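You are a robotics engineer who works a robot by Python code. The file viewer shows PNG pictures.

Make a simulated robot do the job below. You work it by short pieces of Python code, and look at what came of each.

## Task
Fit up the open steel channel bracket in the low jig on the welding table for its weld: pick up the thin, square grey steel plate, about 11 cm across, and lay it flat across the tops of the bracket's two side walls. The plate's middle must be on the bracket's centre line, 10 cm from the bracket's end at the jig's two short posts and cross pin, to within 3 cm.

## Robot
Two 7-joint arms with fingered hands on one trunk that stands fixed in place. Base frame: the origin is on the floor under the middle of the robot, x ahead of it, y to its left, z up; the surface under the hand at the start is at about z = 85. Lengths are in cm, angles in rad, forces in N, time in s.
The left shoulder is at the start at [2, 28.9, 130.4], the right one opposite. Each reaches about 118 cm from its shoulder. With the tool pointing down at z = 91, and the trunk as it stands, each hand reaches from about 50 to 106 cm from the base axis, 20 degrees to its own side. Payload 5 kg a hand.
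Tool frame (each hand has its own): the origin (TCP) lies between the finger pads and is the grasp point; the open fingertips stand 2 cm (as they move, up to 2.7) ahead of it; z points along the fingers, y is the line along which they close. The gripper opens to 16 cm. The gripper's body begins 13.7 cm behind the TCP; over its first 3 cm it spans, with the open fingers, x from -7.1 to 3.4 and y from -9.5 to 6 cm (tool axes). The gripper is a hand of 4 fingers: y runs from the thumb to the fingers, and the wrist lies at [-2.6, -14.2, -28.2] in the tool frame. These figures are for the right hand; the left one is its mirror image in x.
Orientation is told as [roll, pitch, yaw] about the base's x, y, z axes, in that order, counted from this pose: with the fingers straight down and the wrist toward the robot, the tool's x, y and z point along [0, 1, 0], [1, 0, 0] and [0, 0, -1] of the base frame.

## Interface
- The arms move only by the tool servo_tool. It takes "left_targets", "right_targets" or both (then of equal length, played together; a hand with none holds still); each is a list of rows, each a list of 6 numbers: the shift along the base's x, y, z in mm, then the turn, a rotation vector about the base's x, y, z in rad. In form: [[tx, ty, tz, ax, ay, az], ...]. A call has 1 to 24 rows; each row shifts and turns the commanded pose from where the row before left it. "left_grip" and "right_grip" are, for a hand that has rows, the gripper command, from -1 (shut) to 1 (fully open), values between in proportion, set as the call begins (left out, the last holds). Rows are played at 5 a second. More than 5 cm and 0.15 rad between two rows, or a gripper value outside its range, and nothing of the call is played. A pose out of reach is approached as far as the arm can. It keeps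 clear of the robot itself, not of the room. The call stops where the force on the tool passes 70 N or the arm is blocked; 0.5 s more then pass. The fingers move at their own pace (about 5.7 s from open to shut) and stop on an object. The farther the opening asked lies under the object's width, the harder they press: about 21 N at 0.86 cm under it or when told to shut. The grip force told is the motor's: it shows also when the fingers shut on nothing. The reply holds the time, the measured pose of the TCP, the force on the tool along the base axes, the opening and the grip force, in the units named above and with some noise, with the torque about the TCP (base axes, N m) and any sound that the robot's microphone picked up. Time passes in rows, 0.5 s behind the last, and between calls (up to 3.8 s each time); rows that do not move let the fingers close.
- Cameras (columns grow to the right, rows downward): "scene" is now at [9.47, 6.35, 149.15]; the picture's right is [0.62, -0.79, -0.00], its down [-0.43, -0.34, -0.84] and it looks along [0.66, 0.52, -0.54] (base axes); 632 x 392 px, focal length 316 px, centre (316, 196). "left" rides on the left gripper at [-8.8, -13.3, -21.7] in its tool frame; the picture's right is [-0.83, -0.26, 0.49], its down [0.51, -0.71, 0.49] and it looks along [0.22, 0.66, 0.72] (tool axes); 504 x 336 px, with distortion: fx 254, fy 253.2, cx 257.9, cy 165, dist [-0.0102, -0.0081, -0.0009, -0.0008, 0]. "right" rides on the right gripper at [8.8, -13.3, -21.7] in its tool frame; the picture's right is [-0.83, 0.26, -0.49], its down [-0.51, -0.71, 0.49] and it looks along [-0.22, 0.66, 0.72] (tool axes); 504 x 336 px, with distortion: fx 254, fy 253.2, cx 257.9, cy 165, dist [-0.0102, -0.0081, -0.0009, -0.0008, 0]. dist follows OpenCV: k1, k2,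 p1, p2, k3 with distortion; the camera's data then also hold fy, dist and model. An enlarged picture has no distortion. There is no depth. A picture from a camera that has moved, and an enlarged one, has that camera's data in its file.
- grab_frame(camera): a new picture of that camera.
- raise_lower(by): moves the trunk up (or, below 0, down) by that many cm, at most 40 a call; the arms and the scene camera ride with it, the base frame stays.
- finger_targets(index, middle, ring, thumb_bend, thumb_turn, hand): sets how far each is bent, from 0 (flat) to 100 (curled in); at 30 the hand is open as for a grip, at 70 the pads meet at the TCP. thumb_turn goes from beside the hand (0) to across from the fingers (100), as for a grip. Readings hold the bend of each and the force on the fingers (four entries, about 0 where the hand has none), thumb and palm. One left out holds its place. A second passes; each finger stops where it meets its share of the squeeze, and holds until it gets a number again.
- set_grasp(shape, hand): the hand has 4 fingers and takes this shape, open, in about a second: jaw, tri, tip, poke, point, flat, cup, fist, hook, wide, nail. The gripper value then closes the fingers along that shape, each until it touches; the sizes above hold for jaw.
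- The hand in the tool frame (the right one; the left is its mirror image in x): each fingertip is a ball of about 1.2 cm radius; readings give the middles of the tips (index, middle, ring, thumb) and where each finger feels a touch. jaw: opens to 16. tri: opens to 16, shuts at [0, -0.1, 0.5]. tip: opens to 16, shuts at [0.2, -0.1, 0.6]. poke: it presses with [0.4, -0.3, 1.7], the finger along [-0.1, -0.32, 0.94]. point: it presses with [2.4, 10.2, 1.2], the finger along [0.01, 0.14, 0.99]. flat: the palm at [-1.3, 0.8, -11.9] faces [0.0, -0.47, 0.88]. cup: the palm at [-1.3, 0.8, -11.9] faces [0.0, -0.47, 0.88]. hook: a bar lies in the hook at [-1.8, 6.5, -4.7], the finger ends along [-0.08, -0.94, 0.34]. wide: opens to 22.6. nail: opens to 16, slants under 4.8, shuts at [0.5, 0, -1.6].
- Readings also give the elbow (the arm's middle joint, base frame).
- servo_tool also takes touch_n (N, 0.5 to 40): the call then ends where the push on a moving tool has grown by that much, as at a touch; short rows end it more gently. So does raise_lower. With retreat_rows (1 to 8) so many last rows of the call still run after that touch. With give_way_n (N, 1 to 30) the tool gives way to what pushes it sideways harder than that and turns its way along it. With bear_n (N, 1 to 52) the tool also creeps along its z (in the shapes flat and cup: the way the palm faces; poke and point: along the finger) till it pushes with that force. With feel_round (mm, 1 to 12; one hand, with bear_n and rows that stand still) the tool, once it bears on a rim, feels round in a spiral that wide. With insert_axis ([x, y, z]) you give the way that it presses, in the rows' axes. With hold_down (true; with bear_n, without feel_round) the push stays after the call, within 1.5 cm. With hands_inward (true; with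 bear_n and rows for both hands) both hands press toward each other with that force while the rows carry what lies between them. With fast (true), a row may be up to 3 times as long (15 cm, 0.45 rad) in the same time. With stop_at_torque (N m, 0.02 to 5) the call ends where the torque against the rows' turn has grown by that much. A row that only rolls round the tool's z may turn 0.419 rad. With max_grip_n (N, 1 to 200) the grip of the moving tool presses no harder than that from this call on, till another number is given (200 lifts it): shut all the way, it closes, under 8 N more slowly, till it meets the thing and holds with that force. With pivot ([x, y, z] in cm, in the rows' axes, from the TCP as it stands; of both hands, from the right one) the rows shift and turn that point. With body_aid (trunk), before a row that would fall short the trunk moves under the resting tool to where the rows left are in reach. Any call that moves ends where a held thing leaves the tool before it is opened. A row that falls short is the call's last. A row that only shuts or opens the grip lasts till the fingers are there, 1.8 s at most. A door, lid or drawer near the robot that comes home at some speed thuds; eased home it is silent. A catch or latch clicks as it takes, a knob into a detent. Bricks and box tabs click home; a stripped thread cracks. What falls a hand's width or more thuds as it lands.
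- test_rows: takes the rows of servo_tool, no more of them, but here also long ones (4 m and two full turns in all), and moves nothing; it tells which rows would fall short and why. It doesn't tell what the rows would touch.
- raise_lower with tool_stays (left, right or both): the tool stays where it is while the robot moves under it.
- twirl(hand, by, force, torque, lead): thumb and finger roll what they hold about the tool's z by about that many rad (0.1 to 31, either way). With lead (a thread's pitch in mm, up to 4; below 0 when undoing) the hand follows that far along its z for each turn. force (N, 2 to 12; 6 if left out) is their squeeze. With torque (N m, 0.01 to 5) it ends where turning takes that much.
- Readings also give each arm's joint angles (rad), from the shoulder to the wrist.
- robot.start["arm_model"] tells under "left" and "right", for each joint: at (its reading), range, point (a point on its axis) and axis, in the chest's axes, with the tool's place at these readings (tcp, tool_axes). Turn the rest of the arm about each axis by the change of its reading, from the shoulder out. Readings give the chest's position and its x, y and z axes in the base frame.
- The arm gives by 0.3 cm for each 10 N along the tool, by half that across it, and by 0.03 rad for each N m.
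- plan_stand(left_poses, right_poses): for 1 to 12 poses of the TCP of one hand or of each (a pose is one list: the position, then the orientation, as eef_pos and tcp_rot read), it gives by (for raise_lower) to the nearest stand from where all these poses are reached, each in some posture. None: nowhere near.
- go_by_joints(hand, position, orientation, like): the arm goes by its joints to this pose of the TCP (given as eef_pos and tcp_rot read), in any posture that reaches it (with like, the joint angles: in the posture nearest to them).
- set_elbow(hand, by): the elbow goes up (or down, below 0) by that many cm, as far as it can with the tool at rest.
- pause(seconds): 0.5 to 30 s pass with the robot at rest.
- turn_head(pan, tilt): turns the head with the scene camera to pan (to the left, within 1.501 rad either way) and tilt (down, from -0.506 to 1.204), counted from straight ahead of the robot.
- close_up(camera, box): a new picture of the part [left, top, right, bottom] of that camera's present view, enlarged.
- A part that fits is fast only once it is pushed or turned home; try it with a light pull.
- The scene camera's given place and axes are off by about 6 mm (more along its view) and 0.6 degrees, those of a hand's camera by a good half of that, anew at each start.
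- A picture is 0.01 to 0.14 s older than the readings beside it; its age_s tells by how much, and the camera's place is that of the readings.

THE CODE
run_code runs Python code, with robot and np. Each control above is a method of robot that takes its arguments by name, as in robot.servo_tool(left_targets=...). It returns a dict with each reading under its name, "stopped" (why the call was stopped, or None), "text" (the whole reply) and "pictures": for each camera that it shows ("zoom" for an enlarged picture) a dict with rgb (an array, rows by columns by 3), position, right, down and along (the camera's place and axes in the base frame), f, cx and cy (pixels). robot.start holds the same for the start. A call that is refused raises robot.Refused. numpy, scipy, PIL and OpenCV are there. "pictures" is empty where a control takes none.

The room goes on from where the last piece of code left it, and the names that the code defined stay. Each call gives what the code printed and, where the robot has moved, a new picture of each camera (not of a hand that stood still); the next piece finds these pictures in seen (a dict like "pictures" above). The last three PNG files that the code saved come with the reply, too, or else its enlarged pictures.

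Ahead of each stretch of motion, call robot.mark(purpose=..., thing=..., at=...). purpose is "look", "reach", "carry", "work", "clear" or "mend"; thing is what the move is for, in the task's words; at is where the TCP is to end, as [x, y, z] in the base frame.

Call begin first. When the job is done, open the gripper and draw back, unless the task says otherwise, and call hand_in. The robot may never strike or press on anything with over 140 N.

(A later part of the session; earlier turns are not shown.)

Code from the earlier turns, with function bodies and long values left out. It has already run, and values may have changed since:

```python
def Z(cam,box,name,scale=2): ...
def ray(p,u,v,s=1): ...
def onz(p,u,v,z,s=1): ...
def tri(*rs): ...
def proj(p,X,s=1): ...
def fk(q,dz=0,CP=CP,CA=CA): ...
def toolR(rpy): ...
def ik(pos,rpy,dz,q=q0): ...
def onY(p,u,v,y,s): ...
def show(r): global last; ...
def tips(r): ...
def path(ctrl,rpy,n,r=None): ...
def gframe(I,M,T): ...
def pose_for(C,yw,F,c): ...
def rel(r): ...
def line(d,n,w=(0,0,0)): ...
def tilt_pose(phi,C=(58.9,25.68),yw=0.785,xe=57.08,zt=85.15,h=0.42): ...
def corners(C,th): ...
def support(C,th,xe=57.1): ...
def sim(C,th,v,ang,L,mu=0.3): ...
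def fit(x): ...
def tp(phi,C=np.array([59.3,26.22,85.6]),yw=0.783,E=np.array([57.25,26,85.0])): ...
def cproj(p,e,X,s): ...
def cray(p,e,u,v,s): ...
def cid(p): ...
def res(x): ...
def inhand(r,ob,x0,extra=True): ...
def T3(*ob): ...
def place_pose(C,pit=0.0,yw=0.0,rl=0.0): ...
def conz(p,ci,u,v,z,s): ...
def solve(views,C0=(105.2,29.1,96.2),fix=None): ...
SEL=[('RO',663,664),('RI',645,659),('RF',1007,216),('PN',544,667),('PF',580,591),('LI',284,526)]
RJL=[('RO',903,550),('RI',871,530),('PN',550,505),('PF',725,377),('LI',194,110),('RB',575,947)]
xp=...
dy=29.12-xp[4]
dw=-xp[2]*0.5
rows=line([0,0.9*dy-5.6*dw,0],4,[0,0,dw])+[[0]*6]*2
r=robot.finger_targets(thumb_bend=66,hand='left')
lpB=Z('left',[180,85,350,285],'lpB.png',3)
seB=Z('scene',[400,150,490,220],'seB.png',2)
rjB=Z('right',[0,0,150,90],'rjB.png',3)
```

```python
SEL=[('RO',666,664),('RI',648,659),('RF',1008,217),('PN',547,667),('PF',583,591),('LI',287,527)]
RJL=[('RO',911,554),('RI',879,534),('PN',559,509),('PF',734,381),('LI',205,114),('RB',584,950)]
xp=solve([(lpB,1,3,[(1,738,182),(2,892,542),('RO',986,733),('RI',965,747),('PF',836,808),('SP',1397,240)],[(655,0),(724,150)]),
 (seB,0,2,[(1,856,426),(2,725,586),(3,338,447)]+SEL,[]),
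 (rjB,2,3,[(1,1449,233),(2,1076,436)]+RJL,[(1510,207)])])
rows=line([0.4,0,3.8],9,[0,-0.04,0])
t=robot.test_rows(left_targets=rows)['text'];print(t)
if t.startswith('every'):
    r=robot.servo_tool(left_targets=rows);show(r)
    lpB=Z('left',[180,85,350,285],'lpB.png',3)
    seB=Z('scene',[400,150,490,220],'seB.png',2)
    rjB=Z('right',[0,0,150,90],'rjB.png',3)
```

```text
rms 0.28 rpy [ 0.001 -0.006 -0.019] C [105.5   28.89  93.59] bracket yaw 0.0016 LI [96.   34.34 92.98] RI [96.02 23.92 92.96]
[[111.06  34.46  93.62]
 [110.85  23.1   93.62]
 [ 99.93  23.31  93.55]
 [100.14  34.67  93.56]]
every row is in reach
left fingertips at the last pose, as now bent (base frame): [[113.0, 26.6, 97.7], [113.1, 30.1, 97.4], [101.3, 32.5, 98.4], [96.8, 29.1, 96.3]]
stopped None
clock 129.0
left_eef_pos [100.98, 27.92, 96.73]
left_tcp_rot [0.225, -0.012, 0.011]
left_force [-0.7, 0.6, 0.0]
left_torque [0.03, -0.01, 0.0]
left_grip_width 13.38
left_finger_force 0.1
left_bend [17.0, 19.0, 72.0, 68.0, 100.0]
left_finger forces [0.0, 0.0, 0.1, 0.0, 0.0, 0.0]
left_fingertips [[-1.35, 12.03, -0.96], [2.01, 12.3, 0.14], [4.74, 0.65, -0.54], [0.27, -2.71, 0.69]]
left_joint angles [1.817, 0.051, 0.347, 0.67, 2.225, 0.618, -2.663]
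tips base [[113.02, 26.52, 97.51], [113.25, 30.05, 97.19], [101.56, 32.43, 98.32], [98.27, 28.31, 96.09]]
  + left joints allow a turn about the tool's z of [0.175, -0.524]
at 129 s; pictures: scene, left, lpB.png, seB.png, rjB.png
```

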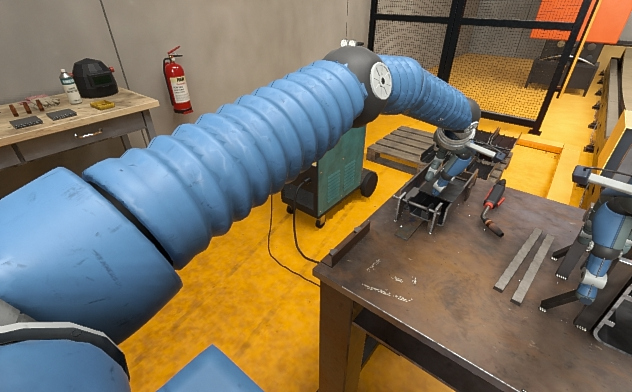

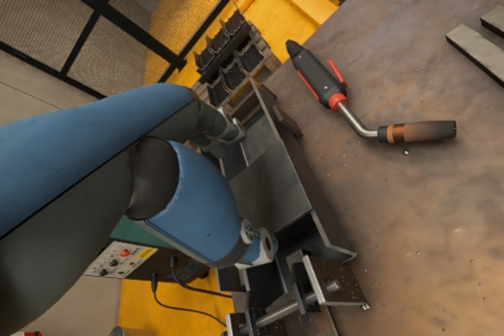

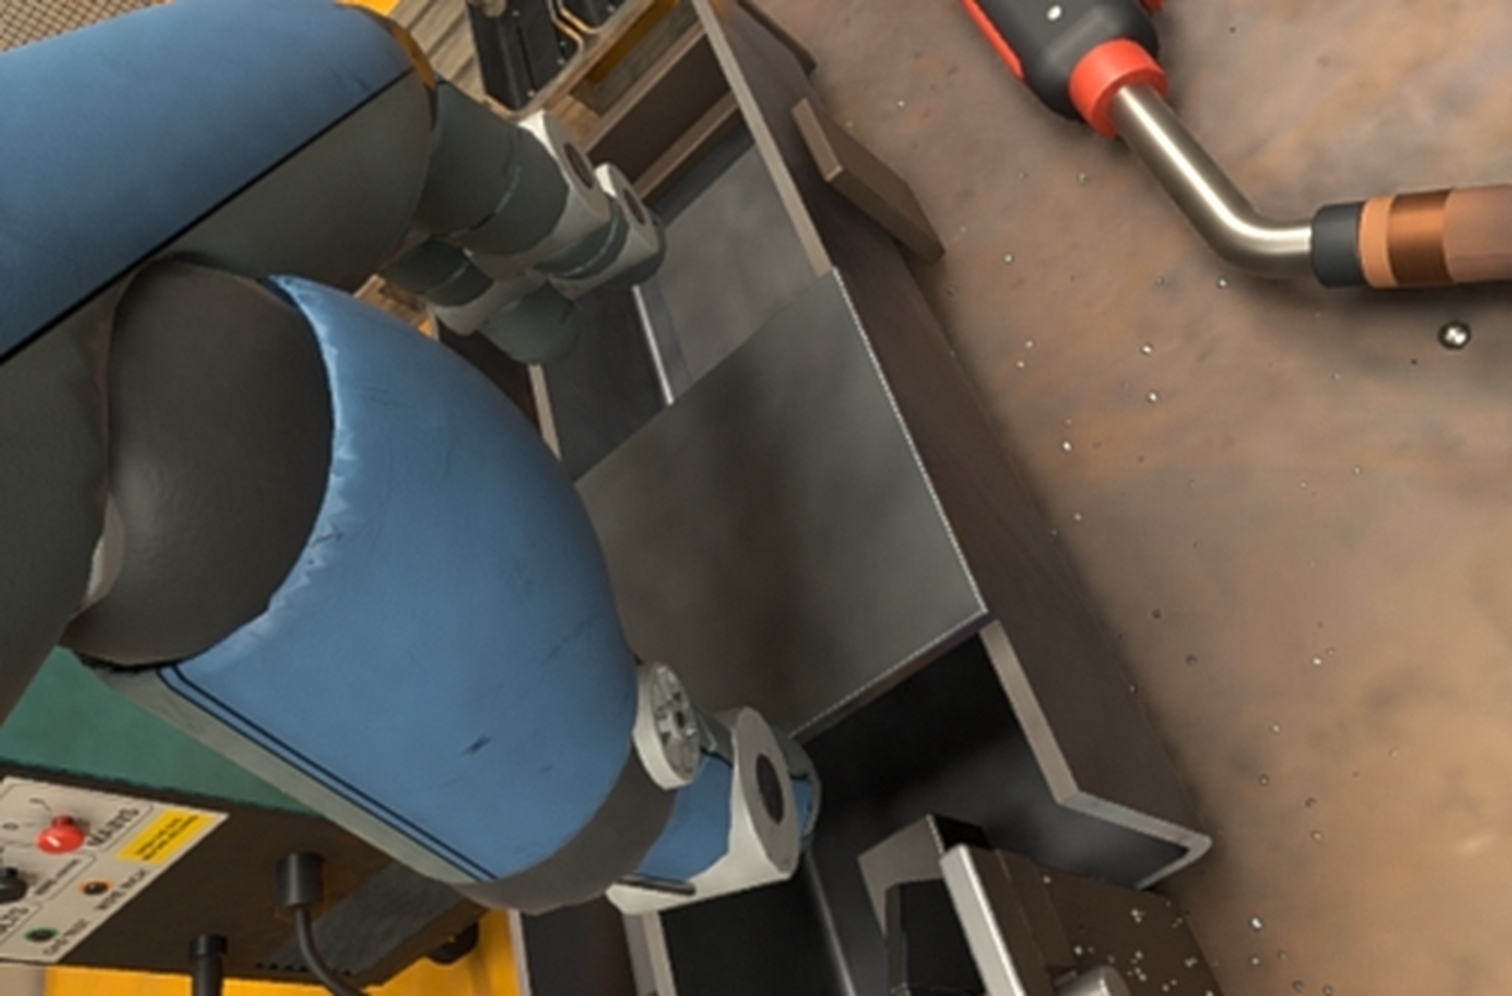

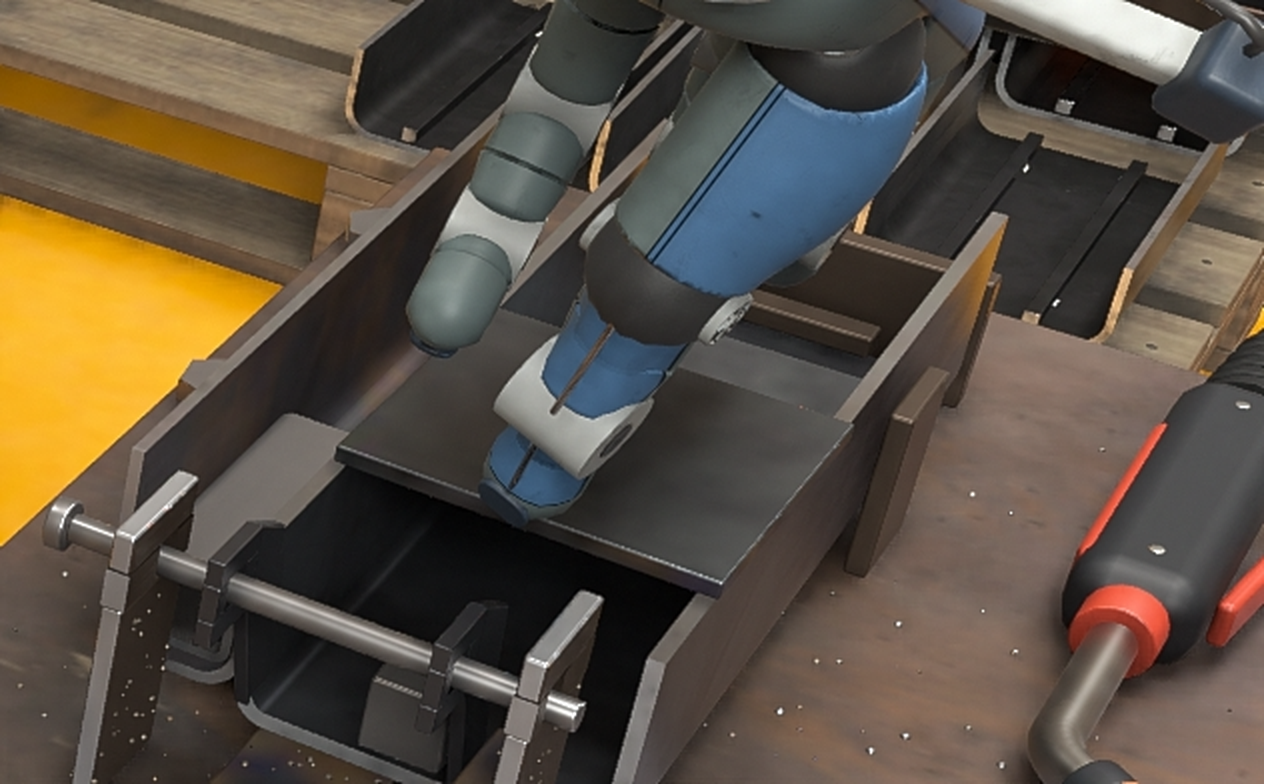

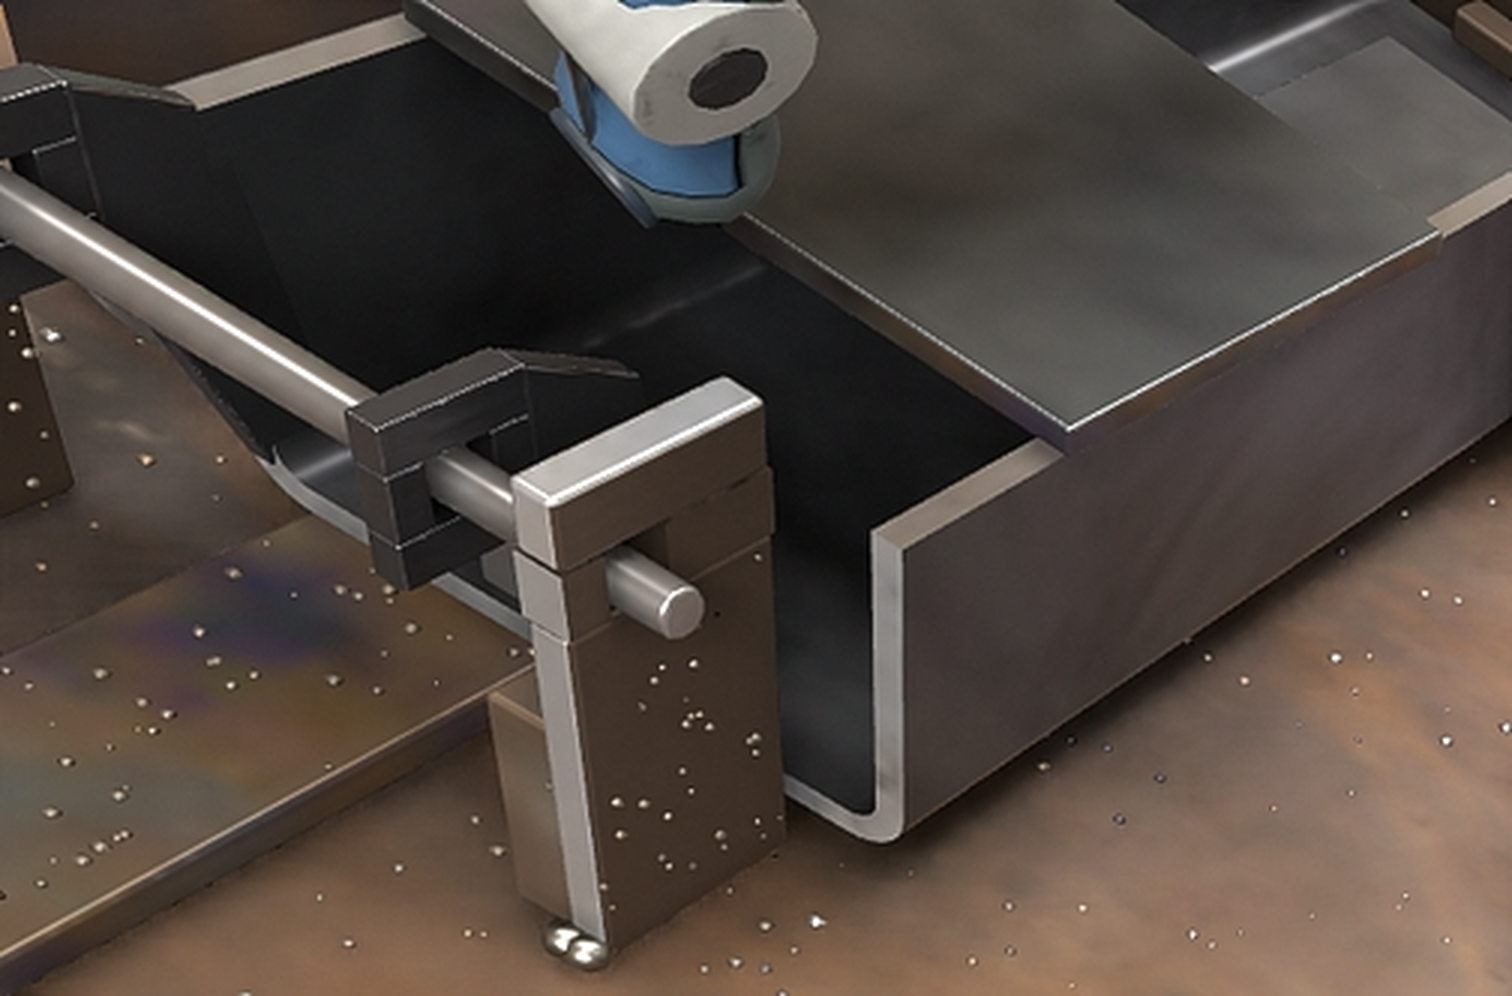

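```python
s0=np.array(r['left_eef_pos']);pe=[78.0,40.0,108.0]
rows=path([s0+[0,0,9],s0+[-8,3,11],pe],[0.05,0,0],16)
t=robot.test_rows(left_targets=rows)['text'];print(t)
if t.startswith('every'):
    robot.mark(purpose='clear',thing='square grey steel plate',at=pe)
    r=robot.servo_tool(left_targets=rows,left_grip=1);show(r)
    lpC=Z('left',[220,0,400,130],'lpC.png',3)
    seC=Z('scene',[400,150,490,220],'seC.png',2)
    rjC=Z('right',[0,0,150,90],'rjC.png',3)
```

```text
every row is in reach
left fingertips at the last pose, as now bent (base frame): [[90.0, 38.7, 109.0], [90.2, 42.1, 108.1], [78.5, 44.8, 108.8], [75.3, 40.3, 107.4]]
stopped None
clock 132.8
left_eef_pos [78.02, 40.13, 107.98]
left_tcp_rot [0.046, -0.006, 0.002]
left_force [-0.4, 0.7, 0.7]
left_torque [0.0, 0.02, 0.01]
left_grip_width 15.19
left_finger_force 0.0
left_bend [30.0, 30.0, 30.0, 34.0, 97.0]
left_finger forces [0.1, 0.0, 0.0, 0.0, 0.0, 0.0]
left_fingertips [[-1.01, 9.08, 0.51], [1.91, 9.2, 0.59], [4.87, 9.4, 0.18], [-0.02, -9.41, 0.33]]
left_joint angles [2.505, 0.342, 0.054, 1.696, 2.166, 0.22, -2.524]
tips base [[87.11, 39.16, 107.48], [87.22, 42.08, 107.53], [87.41, 45.02, 108.08], [68.61, 40.11, 107.59]]
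  + left joints allow a turn about the tool's z of [0.349, -2.443]
at 134 s; pictures: scene, left, lpC.png, seC.png, rjC.png
```

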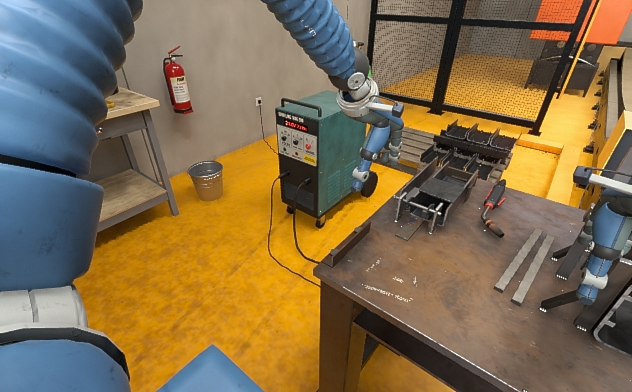

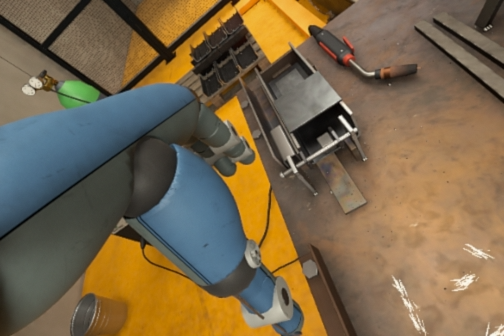

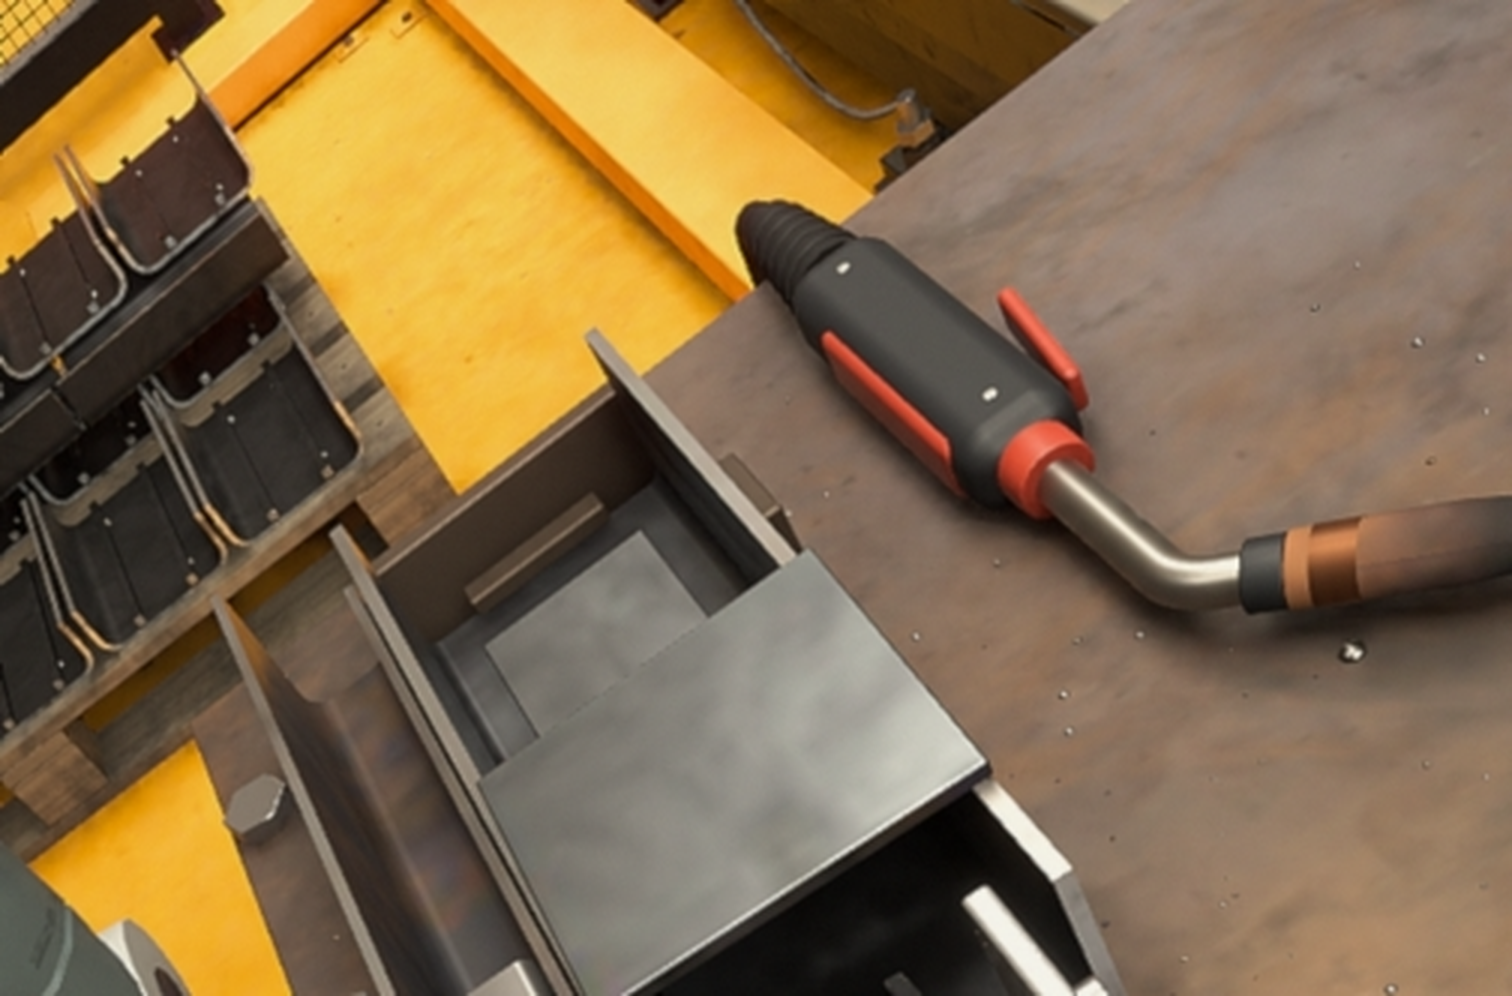

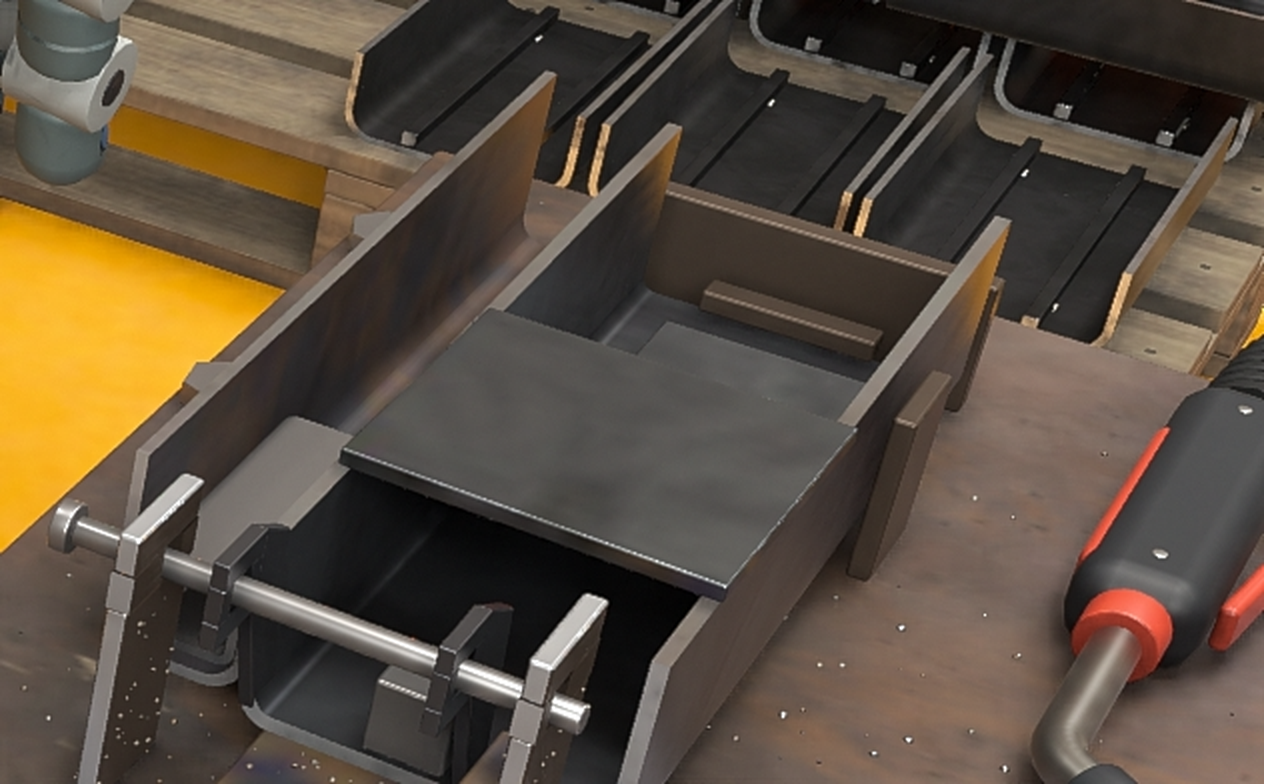

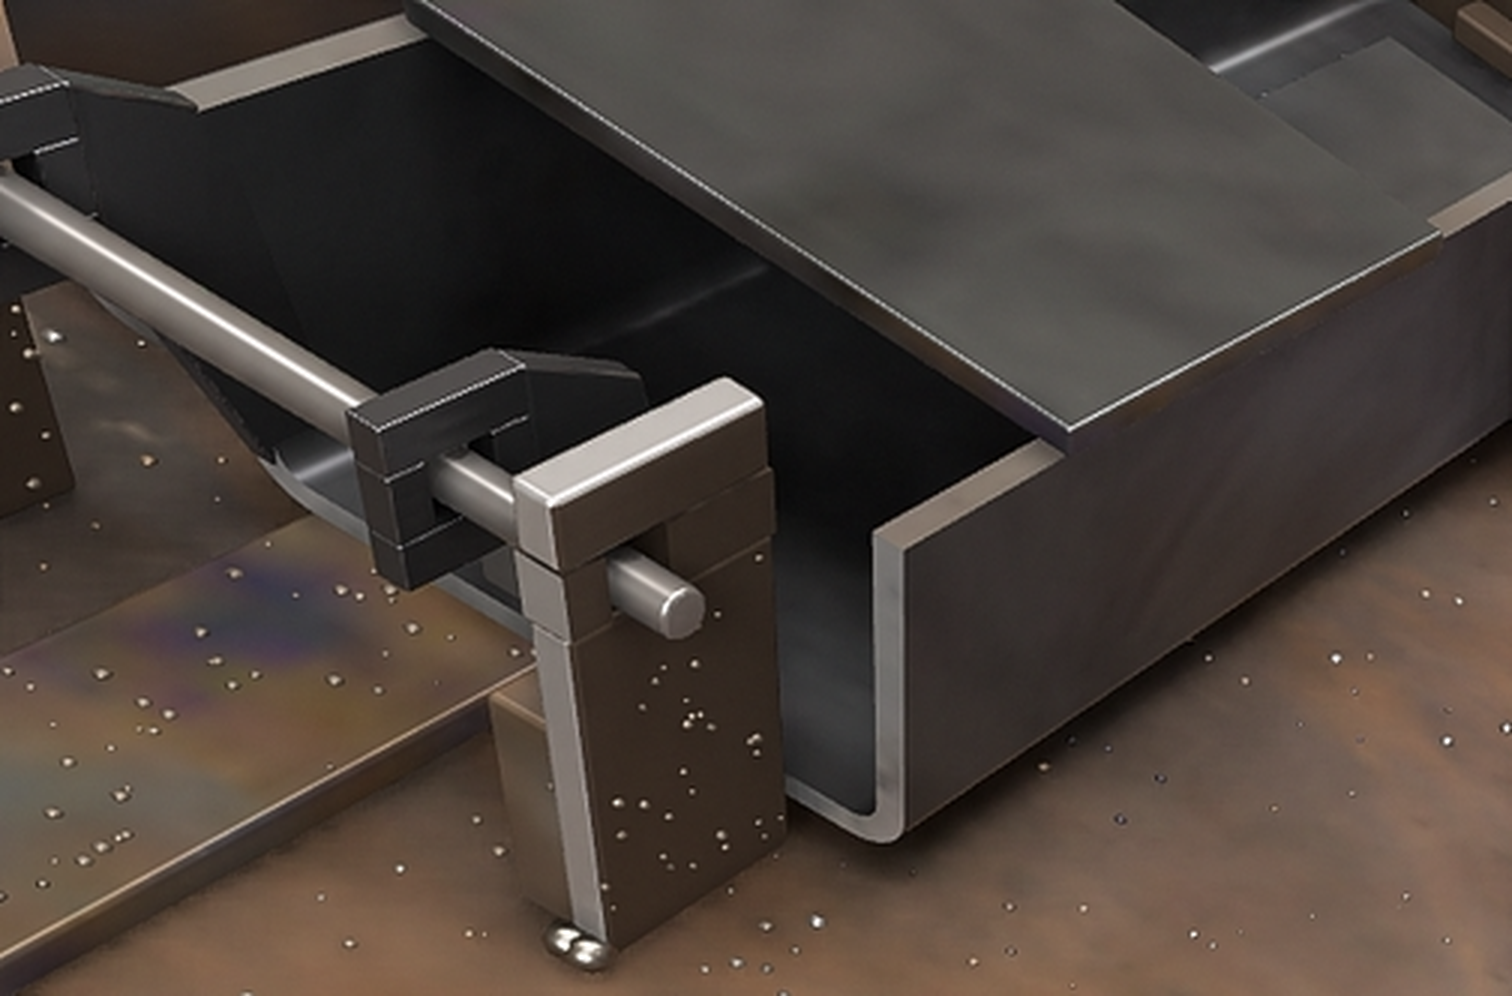

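Request:
hand_in()

```text
Handed in.
```

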